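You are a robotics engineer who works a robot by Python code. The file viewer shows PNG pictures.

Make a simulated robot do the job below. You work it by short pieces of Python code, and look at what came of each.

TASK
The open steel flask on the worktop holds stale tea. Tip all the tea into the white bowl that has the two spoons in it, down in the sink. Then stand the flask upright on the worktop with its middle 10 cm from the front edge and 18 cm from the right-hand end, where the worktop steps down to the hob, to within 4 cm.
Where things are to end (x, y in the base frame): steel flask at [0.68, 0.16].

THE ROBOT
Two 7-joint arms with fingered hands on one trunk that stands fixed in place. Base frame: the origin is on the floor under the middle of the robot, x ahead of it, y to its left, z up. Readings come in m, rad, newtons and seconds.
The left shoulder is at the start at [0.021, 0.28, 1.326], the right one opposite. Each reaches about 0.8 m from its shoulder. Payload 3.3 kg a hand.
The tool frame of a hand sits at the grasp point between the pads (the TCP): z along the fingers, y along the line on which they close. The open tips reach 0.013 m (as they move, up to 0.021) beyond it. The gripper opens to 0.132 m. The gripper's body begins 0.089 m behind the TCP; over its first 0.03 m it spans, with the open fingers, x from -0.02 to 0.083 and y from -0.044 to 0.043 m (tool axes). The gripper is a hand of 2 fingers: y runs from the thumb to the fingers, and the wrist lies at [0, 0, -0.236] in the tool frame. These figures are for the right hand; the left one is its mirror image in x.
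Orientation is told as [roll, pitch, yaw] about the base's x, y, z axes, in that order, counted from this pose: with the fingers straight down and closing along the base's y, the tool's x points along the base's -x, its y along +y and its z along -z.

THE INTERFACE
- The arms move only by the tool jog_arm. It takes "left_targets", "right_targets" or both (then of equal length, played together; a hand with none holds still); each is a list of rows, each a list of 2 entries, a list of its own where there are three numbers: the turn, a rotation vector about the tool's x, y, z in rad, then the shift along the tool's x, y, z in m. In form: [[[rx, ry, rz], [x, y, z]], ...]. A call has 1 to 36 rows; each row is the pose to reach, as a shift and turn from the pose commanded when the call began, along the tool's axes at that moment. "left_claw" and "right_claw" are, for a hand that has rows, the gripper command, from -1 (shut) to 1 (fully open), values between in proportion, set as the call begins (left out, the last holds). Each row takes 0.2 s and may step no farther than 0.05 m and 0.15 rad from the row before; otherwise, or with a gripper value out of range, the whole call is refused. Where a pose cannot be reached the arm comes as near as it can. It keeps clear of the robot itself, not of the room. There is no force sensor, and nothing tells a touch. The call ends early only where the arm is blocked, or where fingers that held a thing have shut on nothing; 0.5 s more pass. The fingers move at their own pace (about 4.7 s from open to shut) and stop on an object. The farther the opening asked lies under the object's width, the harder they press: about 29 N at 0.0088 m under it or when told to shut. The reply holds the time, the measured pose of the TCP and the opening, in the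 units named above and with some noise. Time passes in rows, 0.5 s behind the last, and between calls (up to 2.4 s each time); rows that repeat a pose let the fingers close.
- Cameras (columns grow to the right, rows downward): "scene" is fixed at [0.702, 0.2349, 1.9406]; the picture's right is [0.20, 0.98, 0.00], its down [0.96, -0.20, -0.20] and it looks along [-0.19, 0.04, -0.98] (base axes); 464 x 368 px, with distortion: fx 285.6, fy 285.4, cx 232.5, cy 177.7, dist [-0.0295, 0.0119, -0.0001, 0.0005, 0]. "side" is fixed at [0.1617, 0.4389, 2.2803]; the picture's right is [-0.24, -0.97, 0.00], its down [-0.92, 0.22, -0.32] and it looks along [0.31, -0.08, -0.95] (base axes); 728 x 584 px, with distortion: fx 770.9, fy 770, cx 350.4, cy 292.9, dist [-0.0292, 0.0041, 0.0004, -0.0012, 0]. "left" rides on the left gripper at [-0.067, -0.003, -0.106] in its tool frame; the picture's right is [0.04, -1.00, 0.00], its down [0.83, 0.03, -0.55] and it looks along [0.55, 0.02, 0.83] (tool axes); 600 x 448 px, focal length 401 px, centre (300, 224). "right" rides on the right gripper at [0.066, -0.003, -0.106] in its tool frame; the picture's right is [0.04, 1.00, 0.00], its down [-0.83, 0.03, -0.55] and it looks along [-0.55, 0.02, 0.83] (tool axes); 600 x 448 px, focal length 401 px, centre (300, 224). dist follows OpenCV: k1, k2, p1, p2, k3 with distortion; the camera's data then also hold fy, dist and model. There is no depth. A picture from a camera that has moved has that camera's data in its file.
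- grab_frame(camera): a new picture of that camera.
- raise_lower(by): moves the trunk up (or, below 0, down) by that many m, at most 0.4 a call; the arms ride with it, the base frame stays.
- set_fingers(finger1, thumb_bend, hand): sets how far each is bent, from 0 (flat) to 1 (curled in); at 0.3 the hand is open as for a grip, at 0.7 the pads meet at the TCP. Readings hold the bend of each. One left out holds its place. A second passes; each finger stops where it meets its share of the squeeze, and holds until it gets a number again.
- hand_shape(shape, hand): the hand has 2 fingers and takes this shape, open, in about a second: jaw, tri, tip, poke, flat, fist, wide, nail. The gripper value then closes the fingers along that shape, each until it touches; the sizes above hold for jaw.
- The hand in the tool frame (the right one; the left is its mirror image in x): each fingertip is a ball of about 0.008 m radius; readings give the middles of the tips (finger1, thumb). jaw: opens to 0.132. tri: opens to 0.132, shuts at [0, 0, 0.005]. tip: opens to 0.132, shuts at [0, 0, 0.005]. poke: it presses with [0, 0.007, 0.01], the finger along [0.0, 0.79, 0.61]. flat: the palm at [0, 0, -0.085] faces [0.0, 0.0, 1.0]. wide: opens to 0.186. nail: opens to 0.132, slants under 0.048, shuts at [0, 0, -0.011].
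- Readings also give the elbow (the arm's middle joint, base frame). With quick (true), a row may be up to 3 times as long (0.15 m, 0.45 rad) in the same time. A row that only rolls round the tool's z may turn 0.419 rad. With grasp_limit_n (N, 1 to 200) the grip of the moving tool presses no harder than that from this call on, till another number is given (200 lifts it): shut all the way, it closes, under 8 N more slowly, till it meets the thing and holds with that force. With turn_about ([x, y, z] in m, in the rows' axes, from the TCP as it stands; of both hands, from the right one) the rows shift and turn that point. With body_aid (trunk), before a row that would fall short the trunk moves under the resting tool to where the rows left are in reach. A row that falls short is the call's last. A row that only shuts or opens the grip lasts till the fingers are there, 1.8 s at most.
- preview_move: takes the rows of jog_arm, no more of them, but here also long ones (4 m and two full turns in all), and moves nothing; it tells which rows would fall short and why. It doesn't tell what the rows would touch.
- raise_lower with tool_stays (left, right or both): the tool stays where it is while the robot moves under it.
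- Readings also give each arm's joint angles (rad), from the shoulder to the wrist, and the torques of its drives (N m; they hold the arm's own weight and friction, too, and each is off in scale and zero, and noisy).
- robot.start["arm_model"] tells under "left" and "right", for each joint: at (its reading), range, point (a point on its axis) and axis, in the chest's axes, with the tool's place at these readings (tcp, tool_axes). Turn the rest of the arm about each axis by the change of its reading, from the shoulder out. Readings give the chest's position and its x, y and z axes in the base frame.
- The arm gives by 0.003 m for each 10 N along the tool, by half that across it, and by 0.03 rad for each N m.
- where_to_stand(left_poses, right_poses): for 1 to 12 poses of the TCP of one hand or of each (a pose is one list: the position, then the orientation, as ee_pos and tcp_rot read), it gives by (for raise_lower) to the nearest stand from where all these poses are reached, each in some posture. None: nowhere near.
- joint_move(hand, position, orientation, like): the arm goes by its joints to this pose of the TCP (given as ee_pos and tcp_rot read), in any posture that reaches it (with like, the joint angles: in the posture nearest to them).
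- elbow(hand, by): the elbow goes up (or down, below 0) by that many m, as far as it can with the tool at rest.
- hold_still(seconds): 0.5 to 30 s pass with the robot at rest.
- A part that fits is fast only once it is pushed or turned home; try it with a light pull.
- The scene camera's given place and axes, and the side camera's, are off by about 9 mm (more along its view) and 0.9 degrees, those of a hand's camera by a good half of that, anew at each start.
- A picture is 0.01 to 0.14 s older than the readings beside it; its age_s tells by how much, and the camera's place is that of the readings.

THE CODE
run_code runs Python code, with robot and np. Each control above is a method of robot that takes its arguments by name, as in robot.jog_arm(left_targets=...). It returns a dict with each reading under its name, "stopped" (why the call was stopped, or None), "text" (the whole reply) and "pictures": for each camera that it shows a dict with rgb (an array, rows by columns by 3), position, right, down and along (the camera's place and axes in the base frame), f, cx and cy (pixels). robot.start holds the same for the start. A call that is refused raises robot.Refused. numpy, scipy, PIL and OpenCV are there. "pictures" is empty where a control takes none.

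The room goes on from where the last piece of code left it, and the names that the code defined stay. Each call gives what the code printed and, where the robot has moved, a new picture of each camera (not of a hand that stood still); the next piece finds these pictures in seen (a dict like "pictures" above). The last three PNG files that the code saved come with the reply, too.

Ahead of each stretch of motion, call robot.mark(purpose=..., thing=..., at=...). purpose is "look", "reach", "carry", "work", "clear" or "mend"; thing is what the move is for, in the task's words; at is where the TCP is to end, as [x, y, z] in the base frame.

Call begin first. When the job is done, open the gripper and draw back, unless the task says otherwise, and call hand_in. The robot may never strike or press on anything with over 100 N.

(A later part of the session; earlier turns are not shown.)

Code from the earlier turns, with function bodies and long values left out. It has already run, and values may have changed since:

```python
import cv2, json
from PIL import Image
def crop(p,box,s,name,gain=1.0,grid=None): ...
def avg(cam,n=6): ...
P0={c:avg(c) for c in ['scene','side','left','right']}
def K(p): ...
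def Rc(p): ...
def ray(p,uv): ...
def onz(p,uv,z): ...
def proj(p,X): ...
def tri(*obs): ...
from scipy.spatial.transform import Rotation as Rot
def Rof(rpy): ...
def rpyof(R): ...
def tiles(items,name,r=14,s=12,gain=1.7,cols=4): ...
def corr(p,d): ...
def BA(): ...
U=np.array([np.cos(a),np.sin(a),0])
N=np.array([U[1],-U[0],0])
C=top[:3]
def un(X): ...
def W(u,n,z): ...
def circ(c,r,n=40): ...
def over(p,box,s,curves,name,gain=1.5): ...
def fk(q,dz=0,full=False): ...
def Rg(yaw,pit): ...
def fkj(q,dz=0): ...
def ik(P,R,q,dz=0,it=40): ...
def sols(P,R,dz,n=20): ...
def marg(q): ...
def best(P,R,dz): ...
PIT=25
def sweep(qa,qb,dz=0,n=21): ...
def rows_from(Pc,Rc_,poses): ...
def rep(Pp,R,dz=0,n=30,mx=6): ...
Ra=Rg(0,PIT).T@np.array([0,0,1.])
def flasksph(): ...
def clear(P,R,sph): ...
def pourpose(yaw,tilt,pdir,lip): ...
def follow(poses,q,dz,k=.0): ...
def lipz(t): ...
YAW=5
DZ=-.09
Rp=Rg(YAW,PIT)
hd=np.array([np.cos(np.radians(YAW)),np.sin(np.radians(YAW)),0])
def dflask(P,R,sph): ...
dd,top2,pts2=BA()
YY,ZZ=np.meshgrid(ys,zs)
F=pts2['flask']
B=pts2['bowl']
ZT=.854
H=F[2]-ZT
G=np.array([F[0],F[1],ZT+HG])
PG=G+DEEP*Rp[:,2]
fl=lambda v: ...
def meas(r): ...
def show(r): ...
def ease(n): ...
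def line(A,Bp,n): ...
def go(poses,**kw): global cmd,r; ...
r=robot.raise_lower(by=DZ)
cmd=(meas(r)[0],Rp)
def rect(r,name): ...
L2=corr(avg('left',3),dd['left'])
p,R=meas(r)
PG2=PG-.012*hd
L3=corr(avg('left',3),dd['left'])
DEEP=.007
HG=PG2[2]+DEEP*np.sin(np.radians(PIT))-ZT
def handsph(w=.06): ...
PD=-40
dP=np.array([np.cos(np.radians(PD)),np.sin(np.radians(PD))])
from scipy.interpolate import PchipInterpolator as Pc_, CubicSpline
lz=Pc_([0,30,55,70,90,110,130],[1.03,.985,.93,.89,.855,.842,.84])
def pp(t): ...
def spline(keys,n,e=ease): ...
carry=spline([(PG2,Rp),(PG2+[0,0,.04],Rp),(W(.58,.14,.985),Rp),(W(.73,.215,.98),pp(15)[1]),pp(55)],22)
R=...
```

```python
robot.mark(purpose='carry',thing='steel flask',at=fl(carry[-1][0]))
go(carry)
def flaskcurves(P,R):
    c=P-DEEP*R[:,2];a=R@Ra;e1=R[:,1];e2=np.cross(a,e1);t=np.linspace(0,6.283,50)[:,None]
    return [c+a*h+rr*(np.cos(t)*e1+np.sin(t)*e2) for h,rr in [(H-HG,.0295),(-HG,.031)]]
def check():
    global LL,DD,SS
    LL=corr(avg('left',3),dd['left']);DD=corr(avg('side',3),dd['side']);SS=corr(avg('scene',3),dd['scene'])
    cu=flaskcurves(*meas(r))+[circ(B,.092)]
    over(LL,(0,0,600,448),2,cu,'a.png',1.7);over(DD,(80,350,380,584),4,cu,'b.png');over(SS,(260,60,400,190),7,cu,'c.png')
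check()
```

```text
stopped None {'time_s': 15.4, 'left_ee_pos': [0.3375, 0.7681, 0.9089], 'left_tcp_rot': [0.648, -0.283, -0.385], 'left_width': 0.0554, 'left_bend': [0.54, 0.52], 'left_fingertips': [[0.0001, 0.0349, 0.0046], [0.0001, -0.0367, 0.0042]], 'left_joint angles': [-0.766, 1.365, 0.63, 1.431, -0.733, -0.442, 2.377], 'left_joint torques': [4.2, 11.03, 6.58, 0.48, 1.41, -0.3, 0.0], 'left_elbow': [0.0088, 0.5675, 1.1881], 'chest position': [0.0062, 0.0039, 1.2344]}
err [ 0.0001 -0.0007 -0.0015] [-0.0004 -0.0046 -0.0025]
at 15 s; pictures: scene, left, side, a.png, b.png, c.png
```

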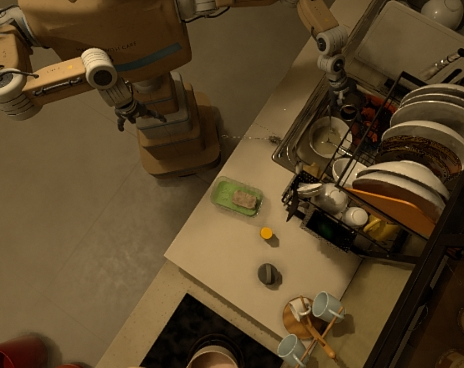

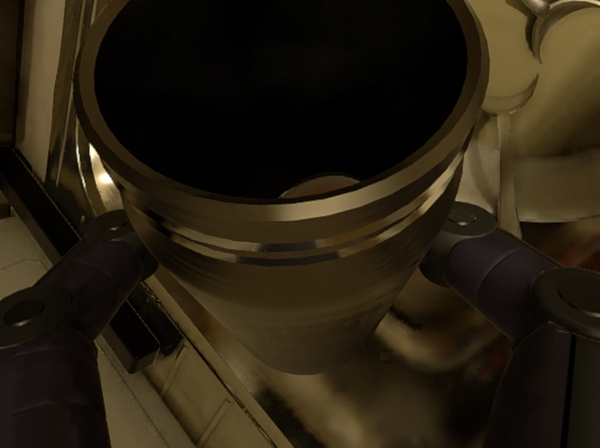

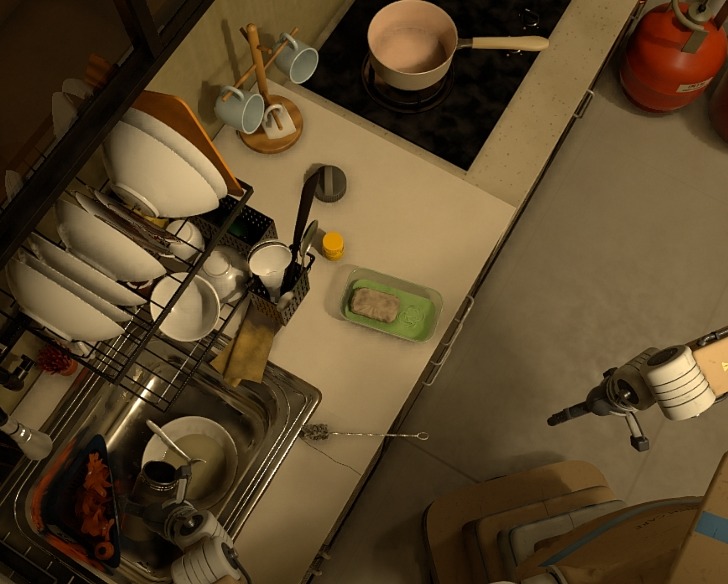

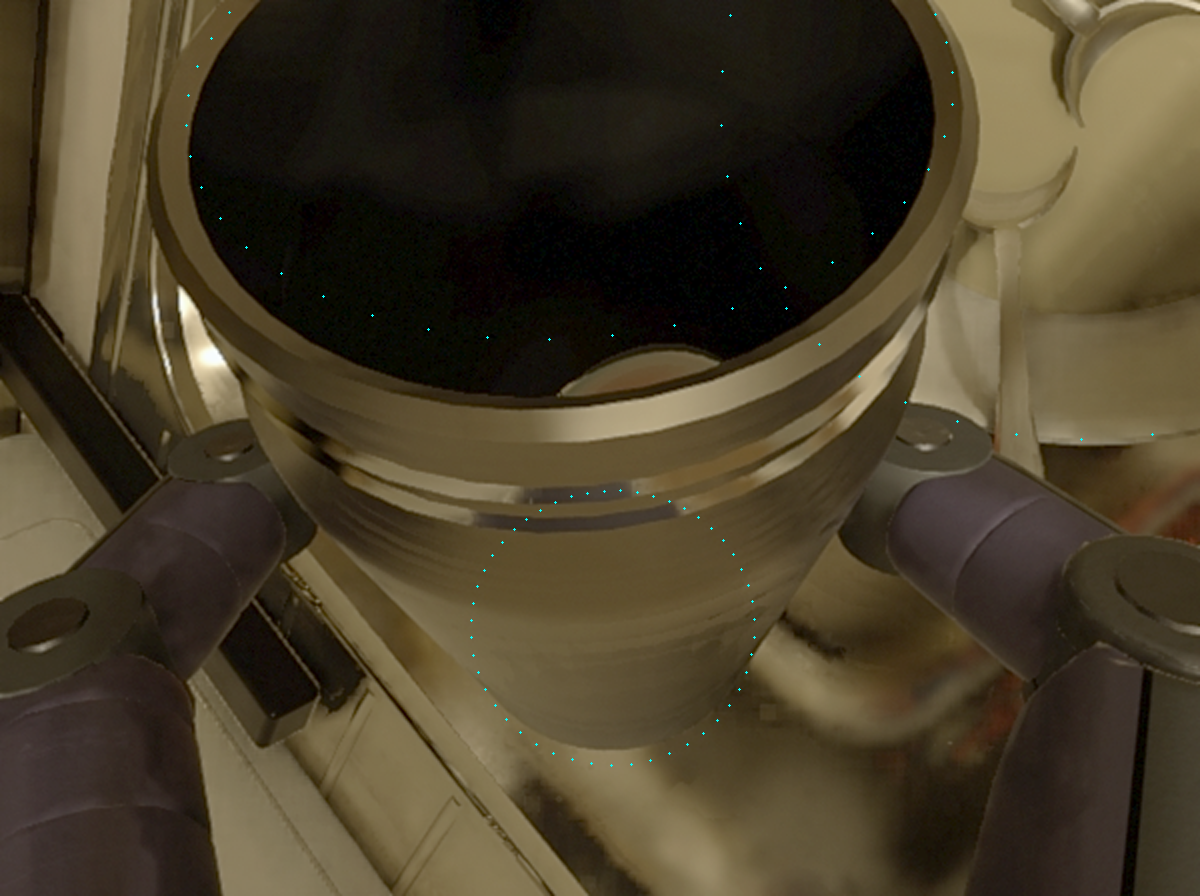

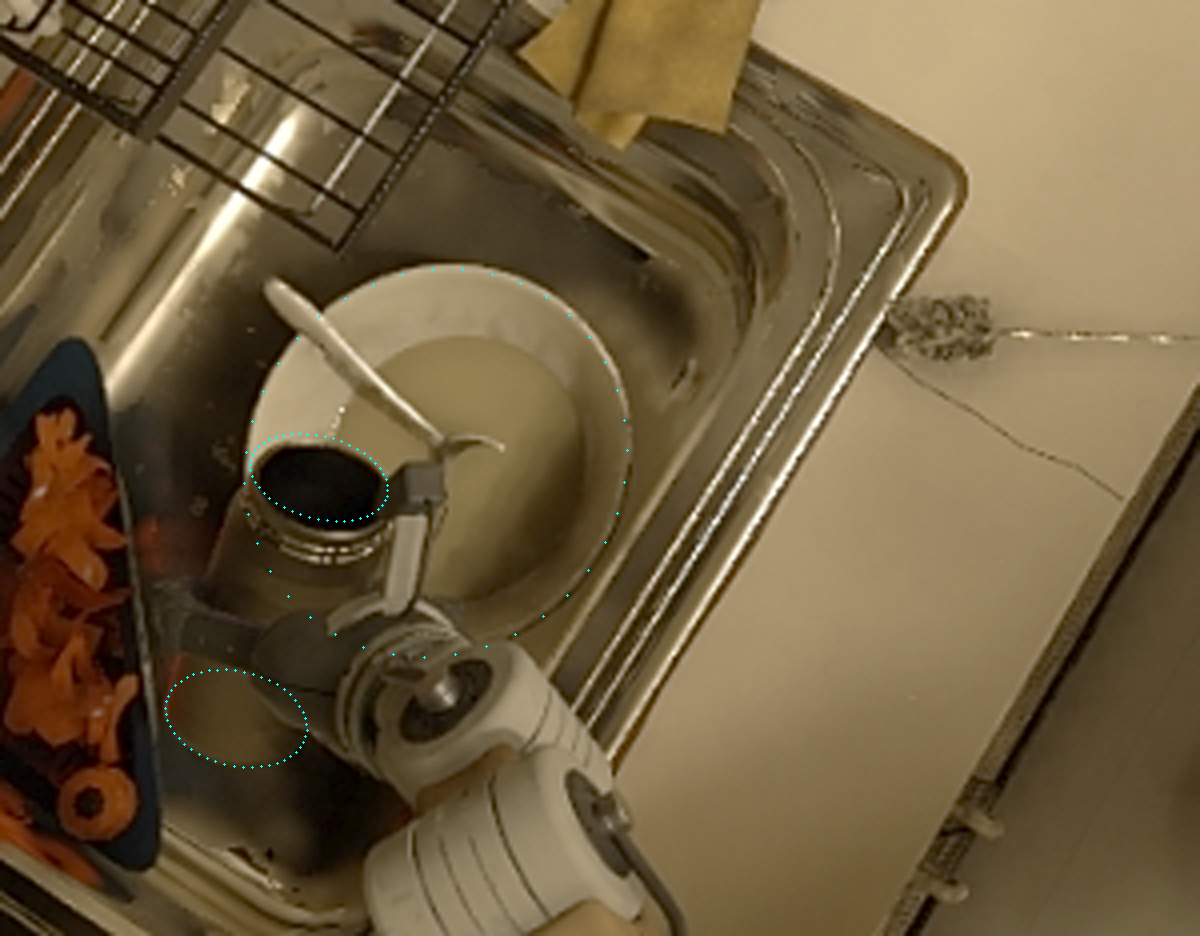

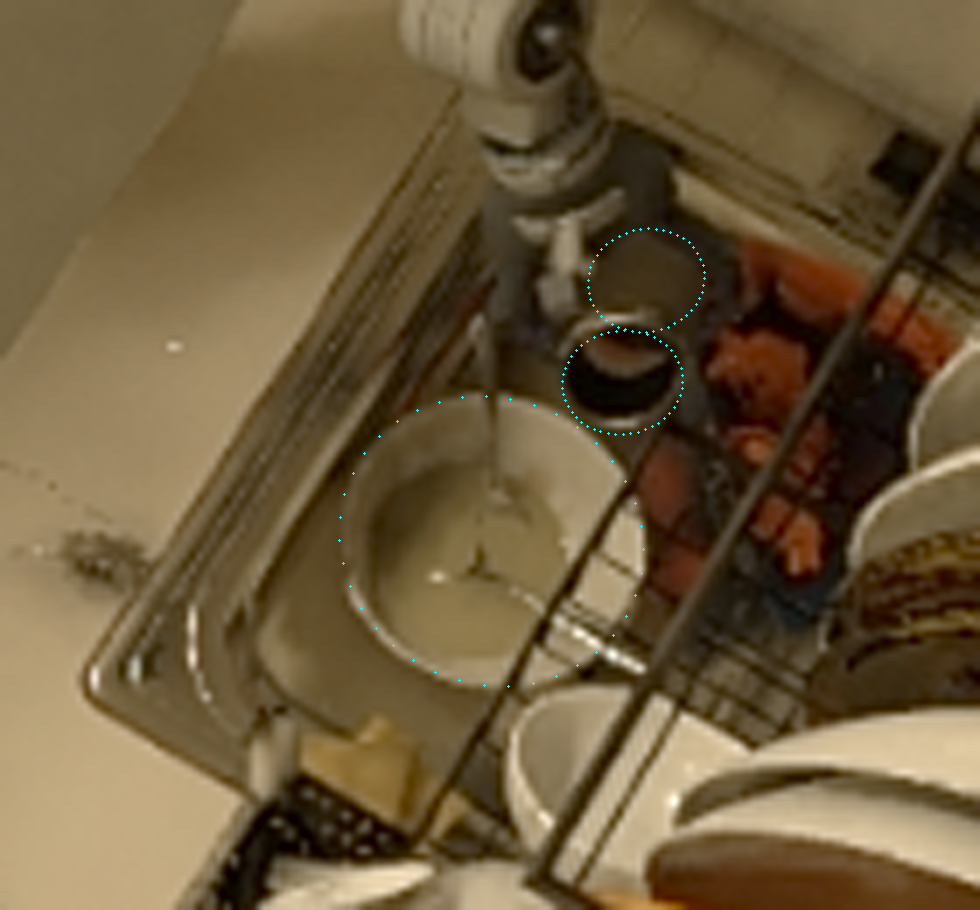

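```python
tilts=np.r_[58,62,66,np.linspace(69,98,19),101,105,110,115,120,124,127,128]
pour=[pp(t) for t in tilts]
print(robot.preview_move(left_targets=rows_from(*cmd,pour))['text'])
o=follow(pour,np.array(r['left_joint angles']),DZ,1.)
for t,(P,R),(q,e) in list(zip(tilts,pour,o))[::3]+[(tilts[-1],pour[-1],o[-1])]:
    ps=fkj(q,DZ)[2];print(round(t),np.round(q,2),'wrist',un(P-.236*R[:,2]),'j5',un(ps[4]),'cam',un(P+R@[-.067,0,-.106]))
```

```text
every row is in reach
left fingertips at the last pose, as now bent (base frame): [[0.387, 0.764, 0.918], [0.331, 0.744, 0.878]]
58 [-0.66  1.43  0.43  1.39 -0.71 -0.45  2.41] wrist [0.8311 0.1468 1.0873] j5 [0.8547 0.1135 1.1455] cam [0.7803 0.2548 1.0027]
69 [-0.03  1.39 -0.16  1.35 -0.79 -0.66  2.31] wrist [0.7985 0.1495 1.0668] j5 [0.8253 0.1224 1.1268] cam [0.7648 0.2561 0.9724]
74 [ 0.07  1.31 -0.18  1.33 -0.83 -0.8   2.21] wrist [0.7837 0.1508 1.0586] j5 [0.8151 0.1251 1.1169] cam [0.7582 0.2566 0.9609]
79 [ 0.14  1.25 -0.2   1.3  -0.83 -0.92  2.1 ] wrist [0.7688 0.152  1.0497] j5 [0.8043 0.1268 1.1058] cam [0.7516 0.2572 0.9495]
84 [ 0.19  1.19 -0.21  1.28 -0.81 -1.03  2.  ] wrist [0.7539 0.1533 1.0407] j5 [0.793  0.1275 1.0941] cam [0.7451 0.2577 0.9387]
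88 [ 0.23  1.14 -0.24  1.27 -0.76 -1.14  1.88] wrist [0.739  0.1545 1.0324] j5 [0.7811 0.1273 1.0827] cam [0.7389 0.2582 0.9292]
93 [ 0.28  1.1  -0.28  1.25 -0.68 -1.23  1.77] wrist [0.7244 0.1558 1.0248] j5 [0.7687 0.1264 1.0719] cam [0.733  0.2587 0.9213]
98 [ 0.32  1.07 -0.36  1.23 -0.6  -1.31  1.67] wrist [0.71   0.157  1.0166] j5 [0.7555 0.1253 1.0609] cam [0.7273 0.2592 0.9135]
110 [ 0.5   1.03 -0.65  1.15 -0.44 -1.44  1.51] wrist [0.6763 0.1598 0.9953] j5 [0.7214 0.126  1.0384] cam [0.7148 0.2603 0.8962]
124 [ 0.71  0.94 -1.01  0.98 -0.32 -1.55  1.4 ] wrist [0.642  0.1627 0.9673] j5 [0.6834 0.1283 1.0134] cam [0.7035 0.2612 0.8784]
128 [ 0.76  0.9  -1.1   0.92 -0.3  -1.56  1.37] wrist [0.6335 0.1634 0.9581] j5 [0.6731 0.1285 1.0055] cam [0.701  0.2614 0.8731]
at 15 s; pictures: scene, side
```

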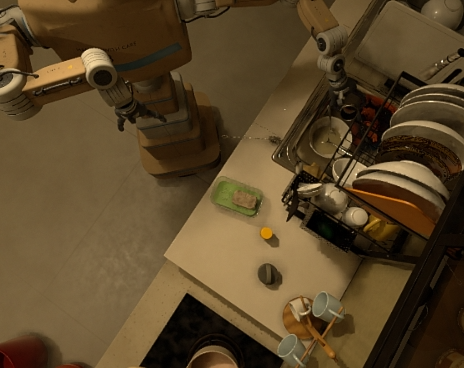

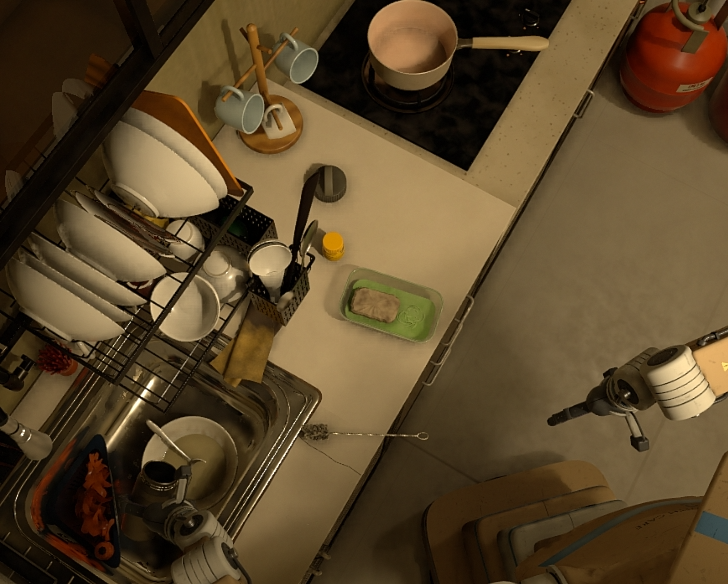

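```python
robot.mark(purpose='work',thing='tea into the white bowl',at=fl(pour[-1][0]))
go(pour)
check()
```

```text
stopped None {'time_s': 22.2, 'left_ee_pos': [0.3608, 0.75, 0.9], 'left_tcp_rot': [1.16, 0.918, -0.181], 'left_width': 0.0554, 'left_bend': [0.54, 0.52], 'left_fingertips': [[0.0001, 0.0349, 0.0046], [0.0001, -0.0367, 0.0042]], 'left_joint angles': [0.773, 0.918, -1.084, 0.953, -0.447, -1.585, 1.499], 'left_joint torques': [11.93, 8.22, 3.64, 0.17, 0.6, -0.87, 0.04], 'left_elbow': [0.1696, 0.4951, 1.1016], 'chest position': [0.0079, 0.0037, 1.2349]}
err [ 0.0004  0.0005 -0.0003] [0.0022 0.0011 0.0014]
at 22 s; pictures: scene, left, side, a.png, b.png, c.png
```

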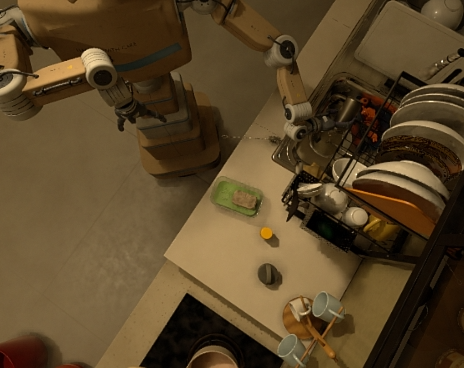

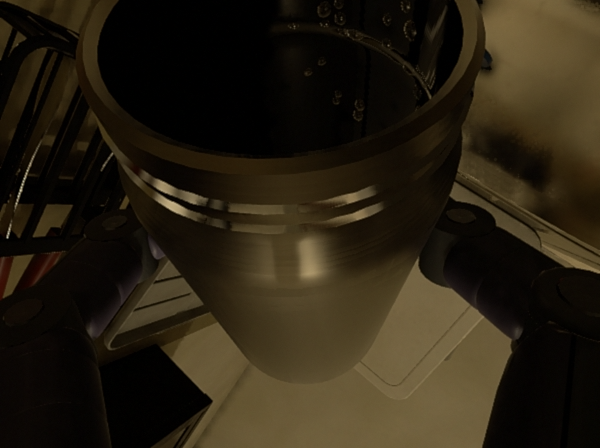

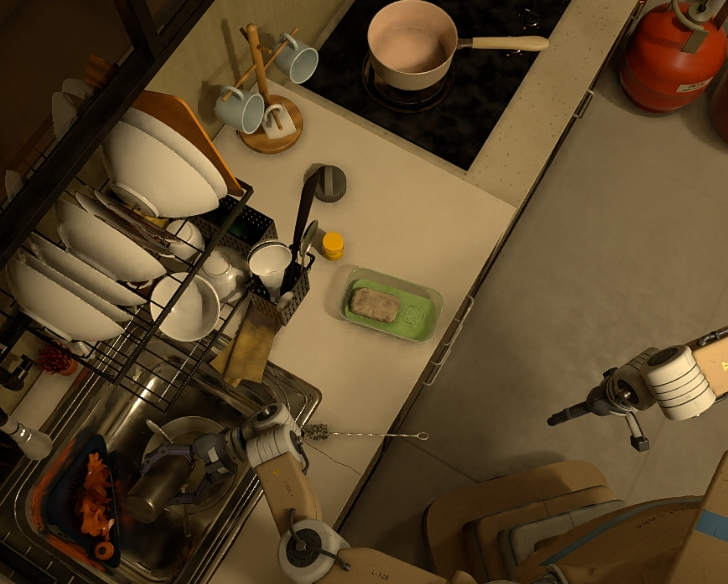

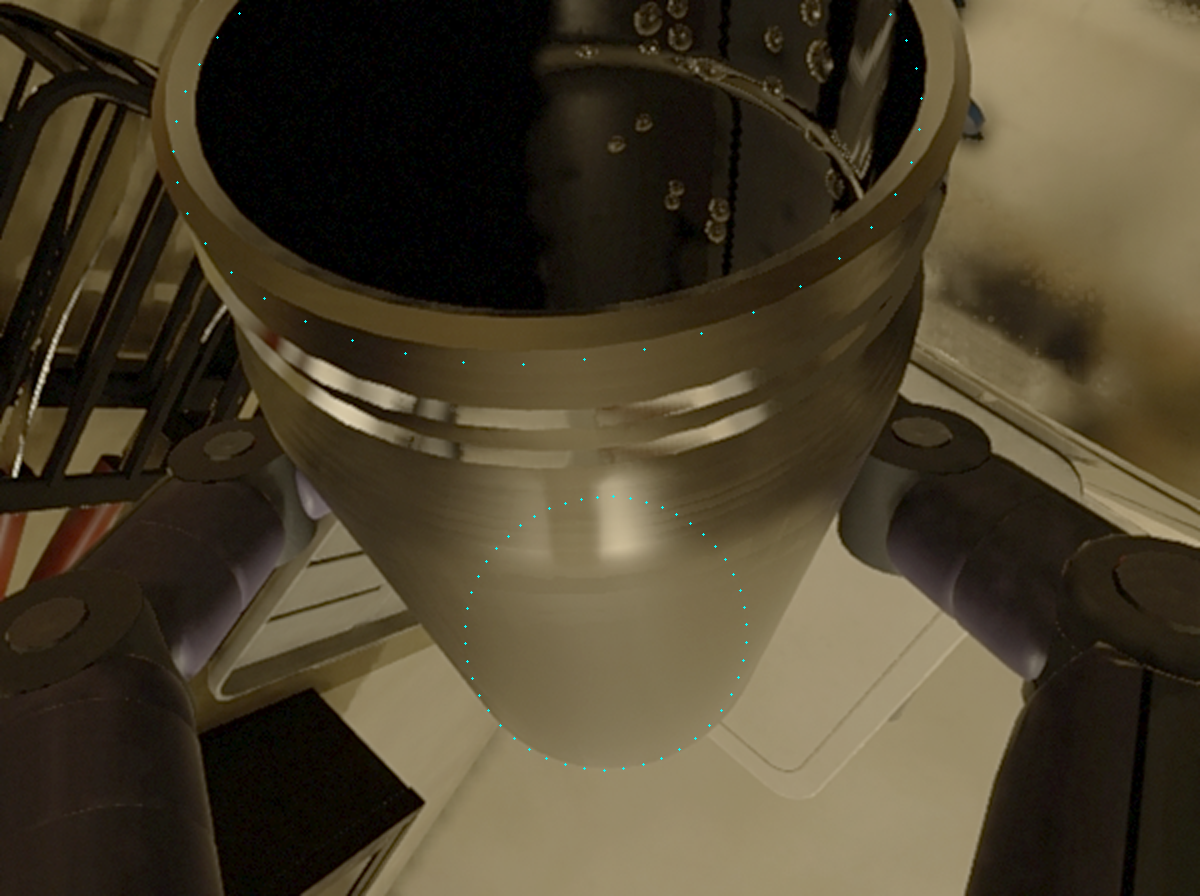

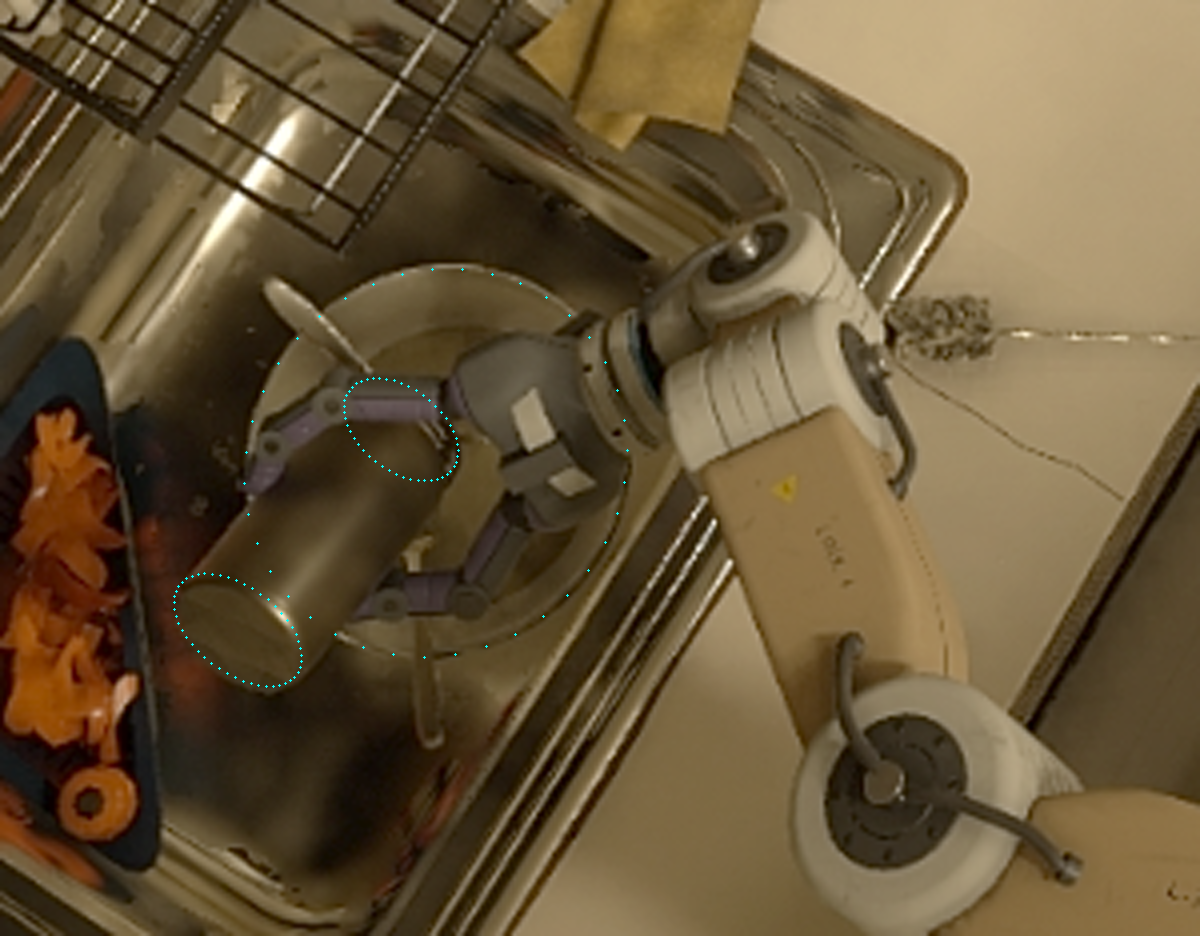

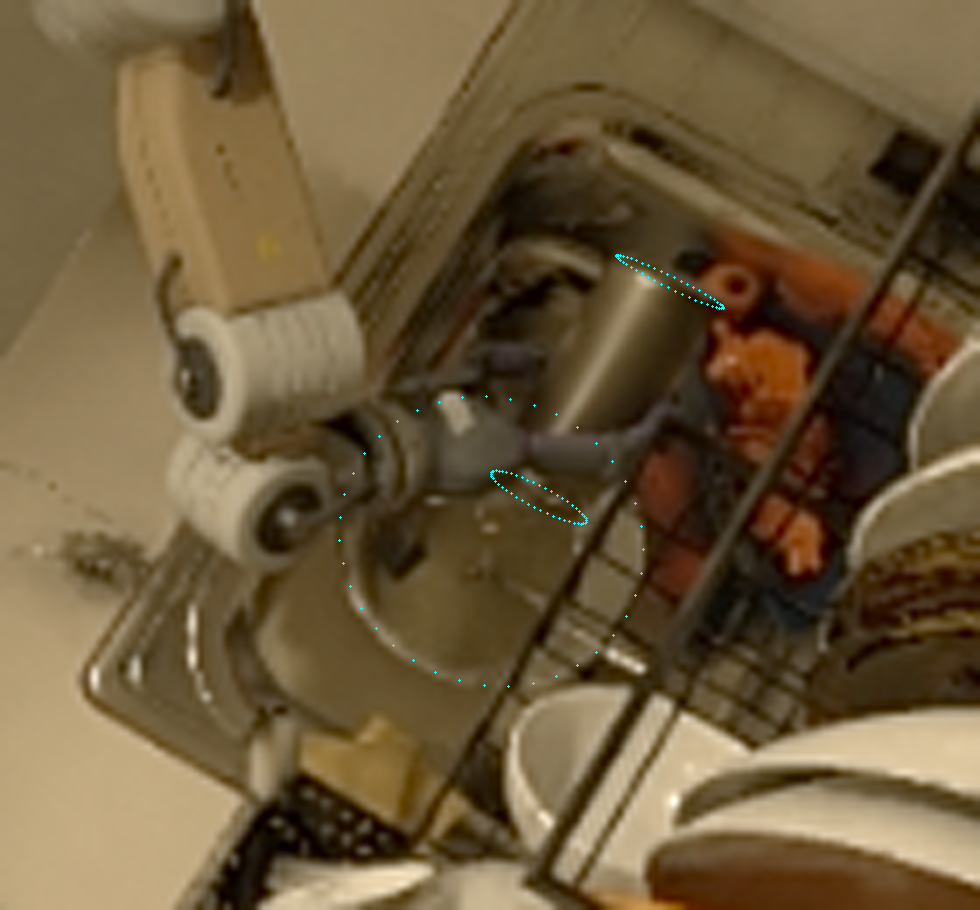

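```python
Rq=Rg(6,PIT);GOAL=np.array([.676,.159,ZT]);PQ=GOAL+[0,0,HG]+DEEP*Rq[:,2]
keys=[pp(t) for t in (128,110,90,70,55)]+[(W(.74,.21,.99),pp(15)[1]),(W(.58,.12,1.005),Rp),(W(.40,.103,1.008),Rp),(W(.25,.105,1.005),Rq),(W(un(PQ)[0]+.008,un(PQ)[1],.972),Rq),(PQ+[0,0,.018],Rq)]
dense=[keys[0]]+spline(keys,600,lambda n:np.arange(1,n+1)/n)
def retime(dense,n,ramp=2.5):
    c=np.r_[0,np.cumsum([((np.linalg.norm(b[0]-a[0])/.04)**3+(Rot.from_matrix(b[1]@a[1].T).magnitude()/.14)**3)**(1/3) for a,b in zip(dense,dense[1:])])]
    k=np.arange(n)+.5;v=np.minimum(1,np.minimum(k,n-k)/ramp);s=np.cumsum(v)/v.sum()*c[-1]
    return [dense[min(len(dense)-1,np.searchsorted(c,x))] for x in s[:-1]]+[dense[-1]]
back=retime(dense,36)
prev=cmd
for P,R in back:
    print(un(P),'%.3f %.3f'%(np.linalg.norm(P-prev[0]),Rot.from_matrix(R@prev[1].T).magnitude()),clear(P,R,handsph()),clear(P,R,flasksph()));prev=(P,R)
print(robot.preview_move(left_targets=rows_from(*cmd,back[:-1]+[(PQ,Rq)]))['text'])
```

```text
[0.8194 0.2995 0.8986] 0.003 0.034 (0.035, 'front') (0.082, 'spoon1')
[0.8235 0.2992 0.8954] 0.005 0.070 (0.034, 'front') (0.082, 'spoon1')
[0.8304 0.2986 0.89  ] 0.009 0.131 (0.033, 'front') (0.079, 'spoon1')
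[0.8363 0.2981 0.8854] 0.008 0.136 (0.032, 'front') (0.075, 'spoon1')
[0.8414 0.2977 0.8812] 0.007 0.128 (0.031, 'front') (0.07, 'spoon1')
[0.8453 0.2974 0.8787] 0.005 0.130 (0.031, 'front') (0.066, 'spoon1')
[0.8476 0.2972 0.8796] 0.002 0.132 (0.032, 'front') (0.063, 'spoon1')
[0.8492 0.297  0.8833] 0.004 0.121 (0.033, 'front') (0.062, 'spoon1')
[0.85   0.297  0.8888] 0.006 0.128 (0.036, 'front') (0.062, 'spoon1')
[0.8492 0.2971 0.8979] 0.009 0.133 (0.043, 'front') (0.061, 'spoon1')
[0.8473 0.2972 0.9099] 0.012 0.126 (0.053, 'front') (0.063, 'spoon1')
[0.8421 0.2944 0.9228] 0.014 0.126 (0.061, 'rack') (0.066, 'spoon1')
[0.8313 0.2857 0.9372] 0.020 0.126 (0.064, 'rack') (0.071, 'spoon1')
[0.8163 0.2727 0.9513] 0.024 0.116 (0.071, 'rack') (0.066, 'front')
[0.7984 0.257  0.9644] 0.027 0.104 (0.08, 'rack') (0.055, 'rack')
[0.7776 0.2392 0.9764] 0.030 0.097 (0.091, 'rack') (0.042, 'rack')
[0.7539 0.2201 0.9863] 0.032 0.089 (0.088, 'rack') (0.048, 'rack')
[0.7267 0.2006 0.9924] 0.034 0.082 (0.086, 'rack') (0.065, 'front')
[0.6984 0.1801 0.9965] 0.035 0.072 (0.095, 'rack') (0.069, 'front')
[0.6693 0.1601 0.9997] 0.036 0.061 (0.112, 'rack') (0.074, 'front')
[0.6387 0.1417 1.0021] 0.036 0.049 (0.123, 'cloth') (0.076, 'cloth')
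[0.6042 0.1263 1.0041] 0.038 0.034 (0.121, 'cloth') (0.08, 'front')
[0.5694 0.1182 1.0053] 0.036 0.007 (0.115, 'caddy') (0.082, 'front')
[0.5316 0.1126 1.0063] 0.038 0.000 (0.09, 'caddy') (0.083, 'front')
[0.4956 0.1084 1.007 ] 0.036 0.000 (0.074, 'caddy') (0.08, 'tray')
[0.459  0.1052 1.0076] 0.037 0.000 (0.071, 'caddy') (0.05, 'tray')
[0.4208 0.1033 1.0079] 0.038 0.000 (0.073, 'caddy') (0.034, 'tray')
[0.3847 0.103  1.008 ] 0.036 0.001 (0.073, 'caddy') (0.034, 'tray')
[0.3482 0.1033 1.0077] 0.037 0.004 (0.073, 'caddy') (0.034, 'tray')
[0.31   0.1038 1.007 ] 0.038 0.006 (0.076, 'caddy') (0.033, 'tray')
[0.2743 0.1045 1.006 ] 0.036 0.005 (0.083, 'tray') (0.032, 'tray')
[0.2358 0.1055 1.003 ] 0.039 0.001 (0.08, 'tray') (0.029, 'tray')
[0.2028 0.1072 0.9906] 0.035 0.000 (0.072, 'tray') (0.023, 'tray')
[0.1777 0.1082 0.9634] 0.037 0.000 (0.054, 'tray') (0.04, 'front')
[0.1734 0.1082 0.9412] 0.023 0.000 (0.036, 'tray') (0.018, 'front')
[0.1732 0.1082 0.9355] 0.006 0.000 (0.03, 'tray') (0.012, 'front')
every row is in reach
left fingertips at the last pose, as now bent (base frame): [[0.683, 0.195, 0.915], [0.69, 0.123, 0.915]]
at 22 s; pictures: scene, side
```

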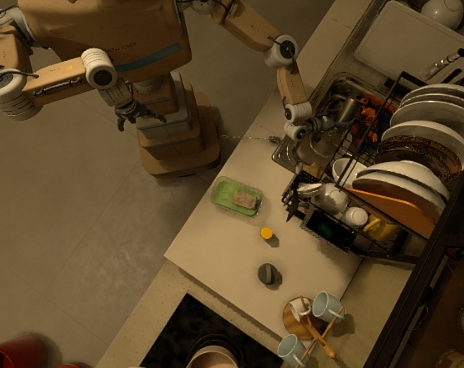

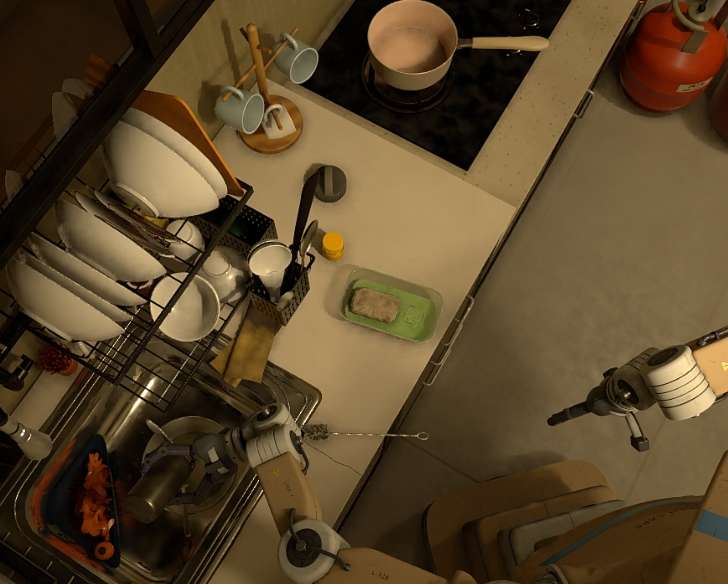

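```python
keys[-3]=(W(.225,.105,1.006),Rq)
dense=[keys[0]]+spline(keys,900,lambda n:np.arange(1,n+1)/n);back=retime(dense,36)
print(min(clear(P,R,flasksph()) for P,R in back[:-3]))
robot.mark(purpose='carry',thing='steel flask',at=fl(PQ))
go(back)
LL=corr(avg('left',3),dd['left']);DD=corr(avg('side',4),dd['side']);SS=corr(avg('scene',4),dd['scene'])
cu=flaskcurves(*meas(r))
over(LL,(0,0,600,448),2,cu,'a.png',1.7);crop(DD,(80,350,380,584),4,'b.png',1.5)
Image.fromarray(np.hstack([over(DD,(400,180,500,280),6,cu[:1],None,1.9),over(SS,(190,200,250,260),10,[],None,1.9)])).save('c.png')
```

```text
(0.028, 'tray')
stopped None {'time_s': 30.6, 'left_ee_pos': [0.6814, 0.1615, 0.935], 'left_tcp_rot': [-0.002, -1.131, 0.106], 'left_width': 0.0554, 'left_bend': [0.54, 0.53], 'left_fingertips': [[0.0001, 0.0349, 0.0046], [0.0001, -0.0367, 0.0042]], 'left_joint angles': [0.689, -0.089, -0.588, 1.075, 0.534, -0.7, 1.78], 'left_joint torques': [15.96, -3.05, 1.37, 6.0, 0.39, 1.04, 0.04], 'left_elbow': [0.2201, 0.2404, 1.0231], 'chest position': [0.0094, 0.0007, 1.2355]}
err [-0.0009  0.0018 -0.0005] [-0.0012  0.0034 -0.0005]
at 31 s; pictures: scene, left, side, a.png, b.png, c.png
```

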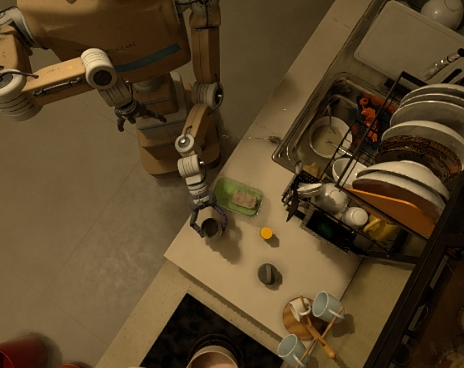

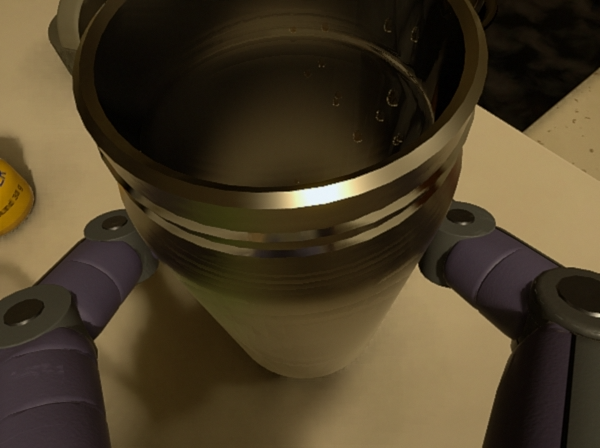

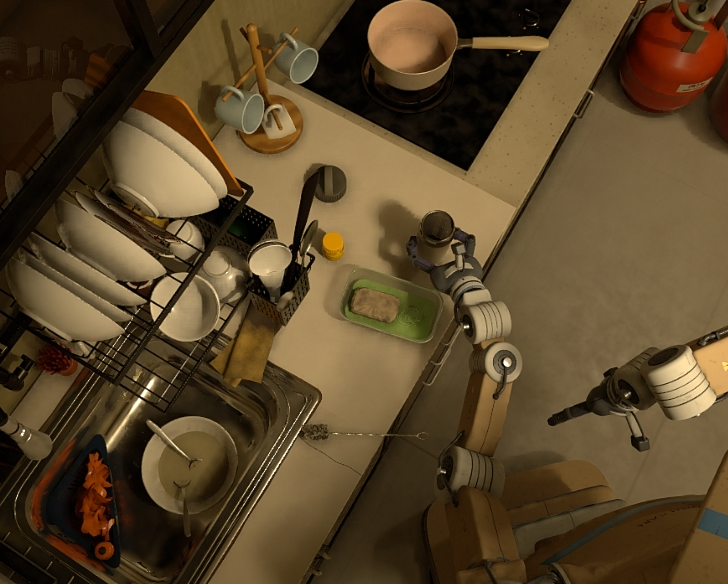

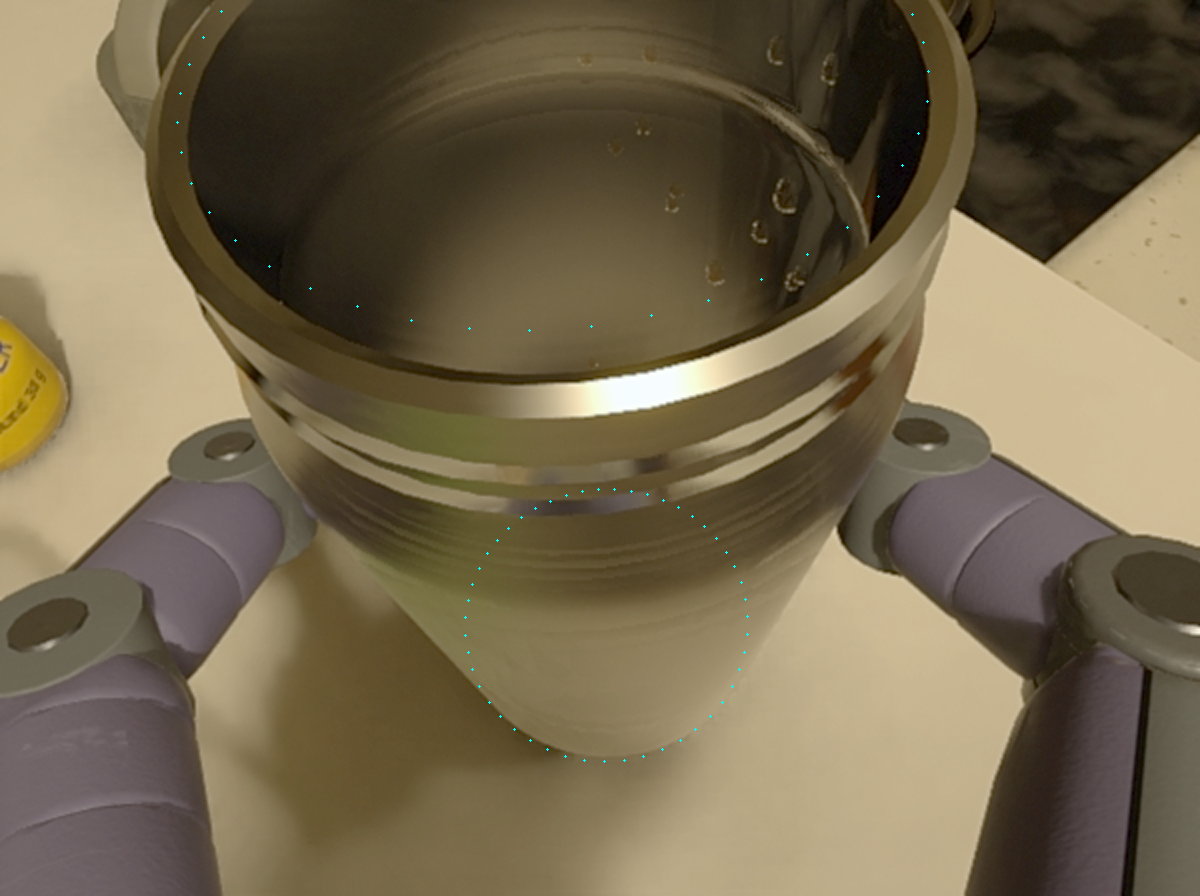

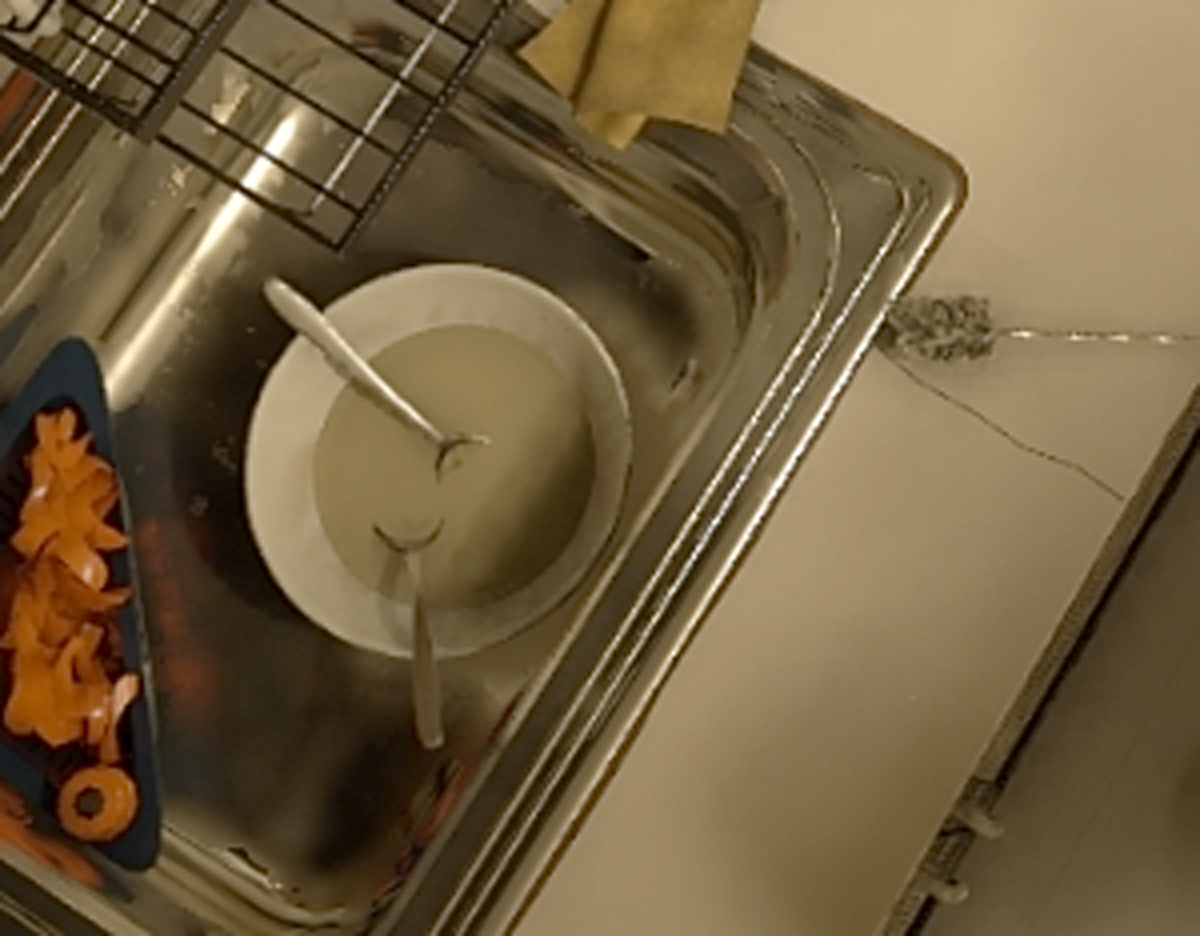

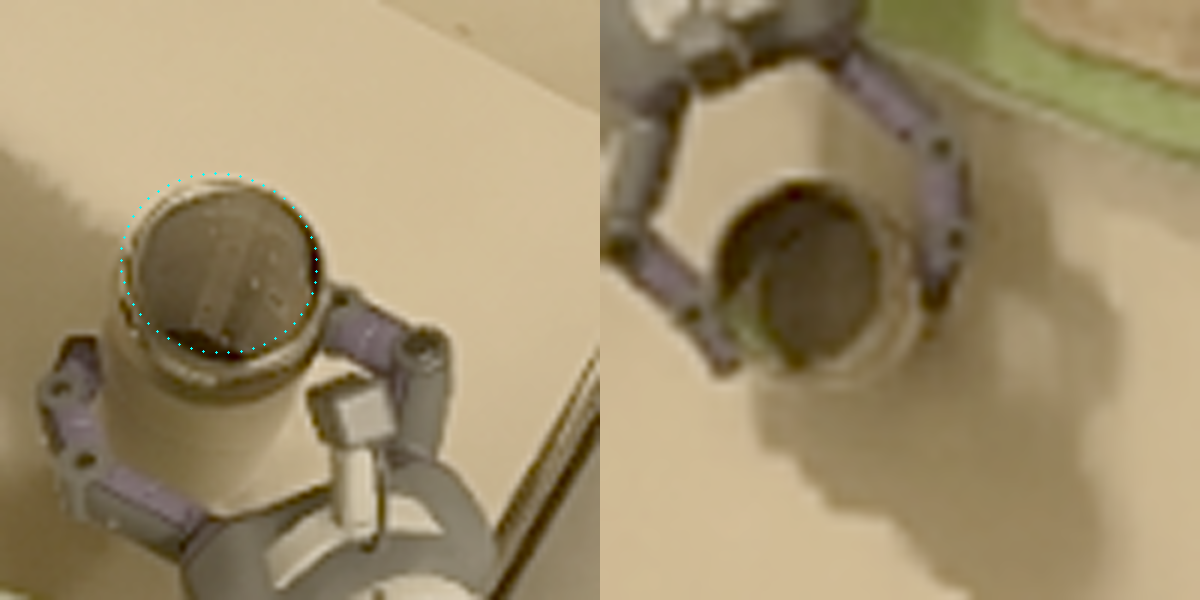

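```python
Rq2=Rg(6,PIT+2.5);PQ2=PQ+[0,0,-.0015]
robot.mark(purpose='carry',thing='steel flask',at=fl(PQ2))
go(line(cmd,(PQ2,Rq2),5))
LL=corr(avg('left',3),dd['left'])
over(LL,(0,0,600,448),2,[circ(GOAL,.031),circ(GOAL+[0,0,H],.0295,80)],'a.png',1.7);
```

```text
stopped None {'time_s': 32.0, 'left_ee_pos': [0.6811, 0.1592, 0.9178], 'left_tcp_rot': [0.001, -1.094, 0.106], 'left_width': 0.0553, 'left_bend': [0.53, 0.52], 'left_fingertips': [[-0.0004, 0.0362, 0.0048], [-0.0005, -0.0358, 0.0047]], 'left_joint angles': [0.698, -0.106, -0.564, 1.004, 0.503, -0.682, 1.796], 'left_joint torques': [13.37, -2.45, 0.92, 4.5, 0.34, 0.37, 0.06], 'left_elbow': [0.2243, 0.2327, 1.0261], 'chest position': [0.0089, 0.0005, 1.2355]}
err [-0.0012 -0.0005  0.0018] [ 0.0008 -0.0031  0.0022]
at 32 s; pictures: scene, left, side, a.png
```

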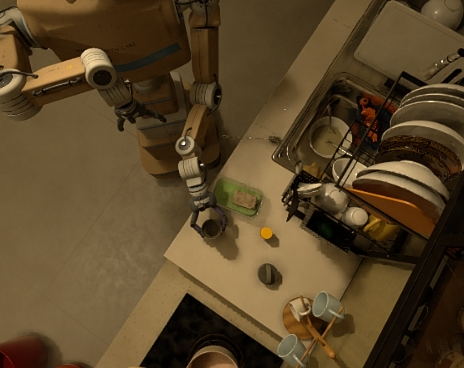

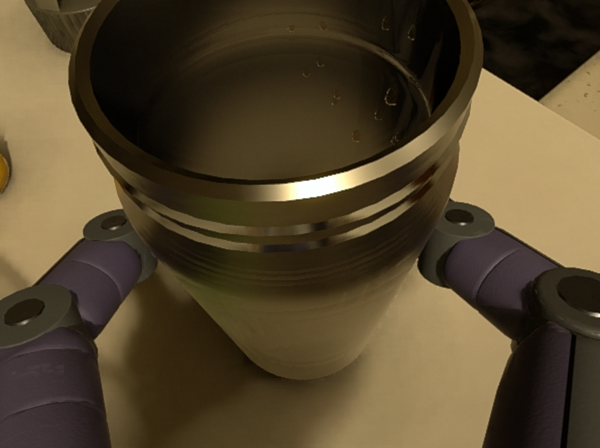

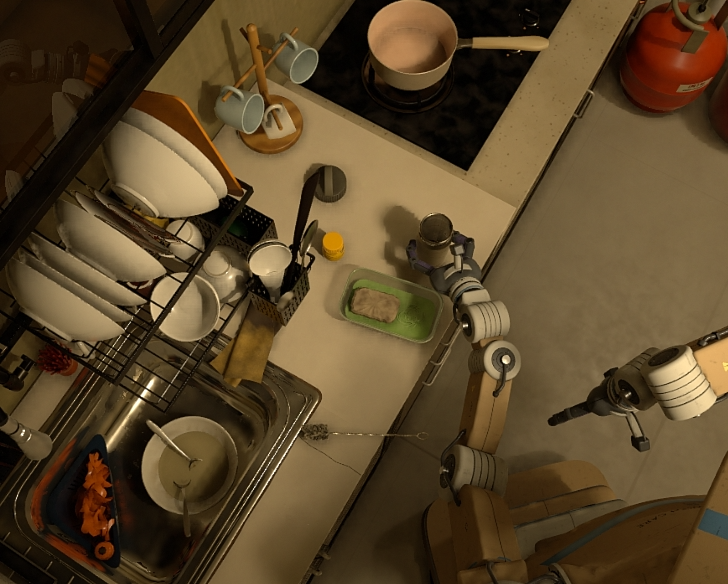

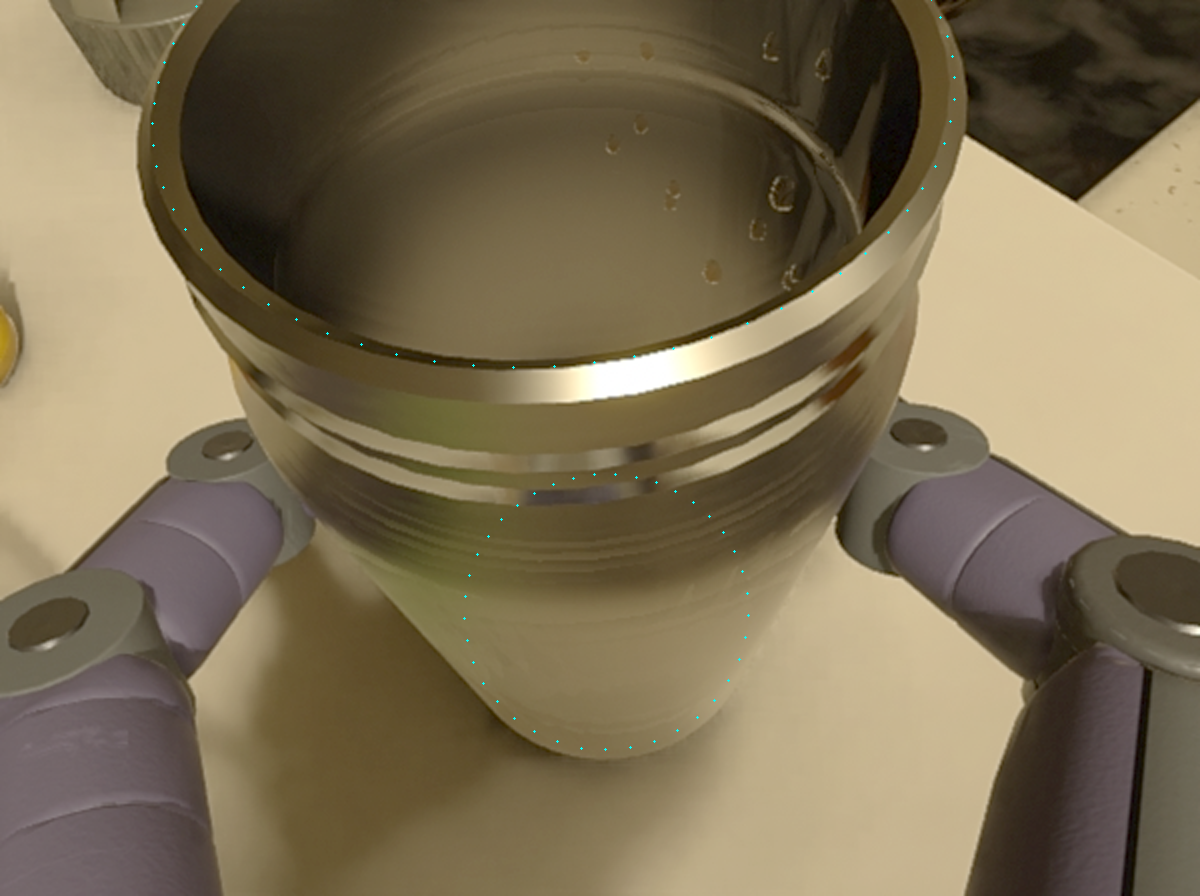

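```python
PE=PQ2-.10*np.array([np.cos(np.radians(6)),np.sin(np.radians(6)),0])+[0,0,.11]
robot.mark(purpose='clear',thing='steel flask',at=fl(PE))
go([cmd]*6+line(cmd,(PE,Rq2),7),left_claw=1)
LL=corr(avg('left',3),dd['left']);DD=corr(avg('side',5),dd['side']);SS=corr(avg('scene',5),dd['scene'])
cu=[circ(GOAL,.031),circ(GOAL+[0,0,H],.0295,60)]
over(LL,(0,0,600,448),2,cu,'a.png',1.5)
Image.fromarray(np.hstack([over(DD,(400,180,500,280),6,cu,None,1.9),over(SS,(190,200,250,260),10,[],None,1.9)])).save('b.png')
df=np.abs(DD['rgb'].astype(float)-P0['side']['rgb']).max(2);Image.fromarray(np.clip(df*4,0,255).astype(np.uint8)).save('c.png')
print(un(GOAL))
```

```text
stopped None {'time_s': 36.0, 'left_ee_pos': [0.5838, 0.1491, 1.0269], 'left_tcp_rot': [-0.001, -1.094, 0.106], 'left_width': 0.1319, 'left_bend': [0.3, 0.3], 'left_fingertips': [[-0.0004, 0.0735, 0.0051], [0.0003, -0.0749, 0.005]], 'left_joint angles': [0.789, 0.065, -1.049, 1.656, 1.405, -1.274, 1.274], 'left_joint torques': [13.3, -2.87, 3.1, 3.18, -0.19, 0.59, 0.02], 'left_elbow': [0.2352, 0.274, 1.0348], 'chest position': [0.0089, 0.0006, 1.2359]}
err [ 0.0009 -0.0001  0.0009] [-0.0001 -0.0032  0.0004]
[0.1772 0.1032 0.854 ]
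at 36 s; pictures: scene, left, side, a.png, b.png, c.png
```

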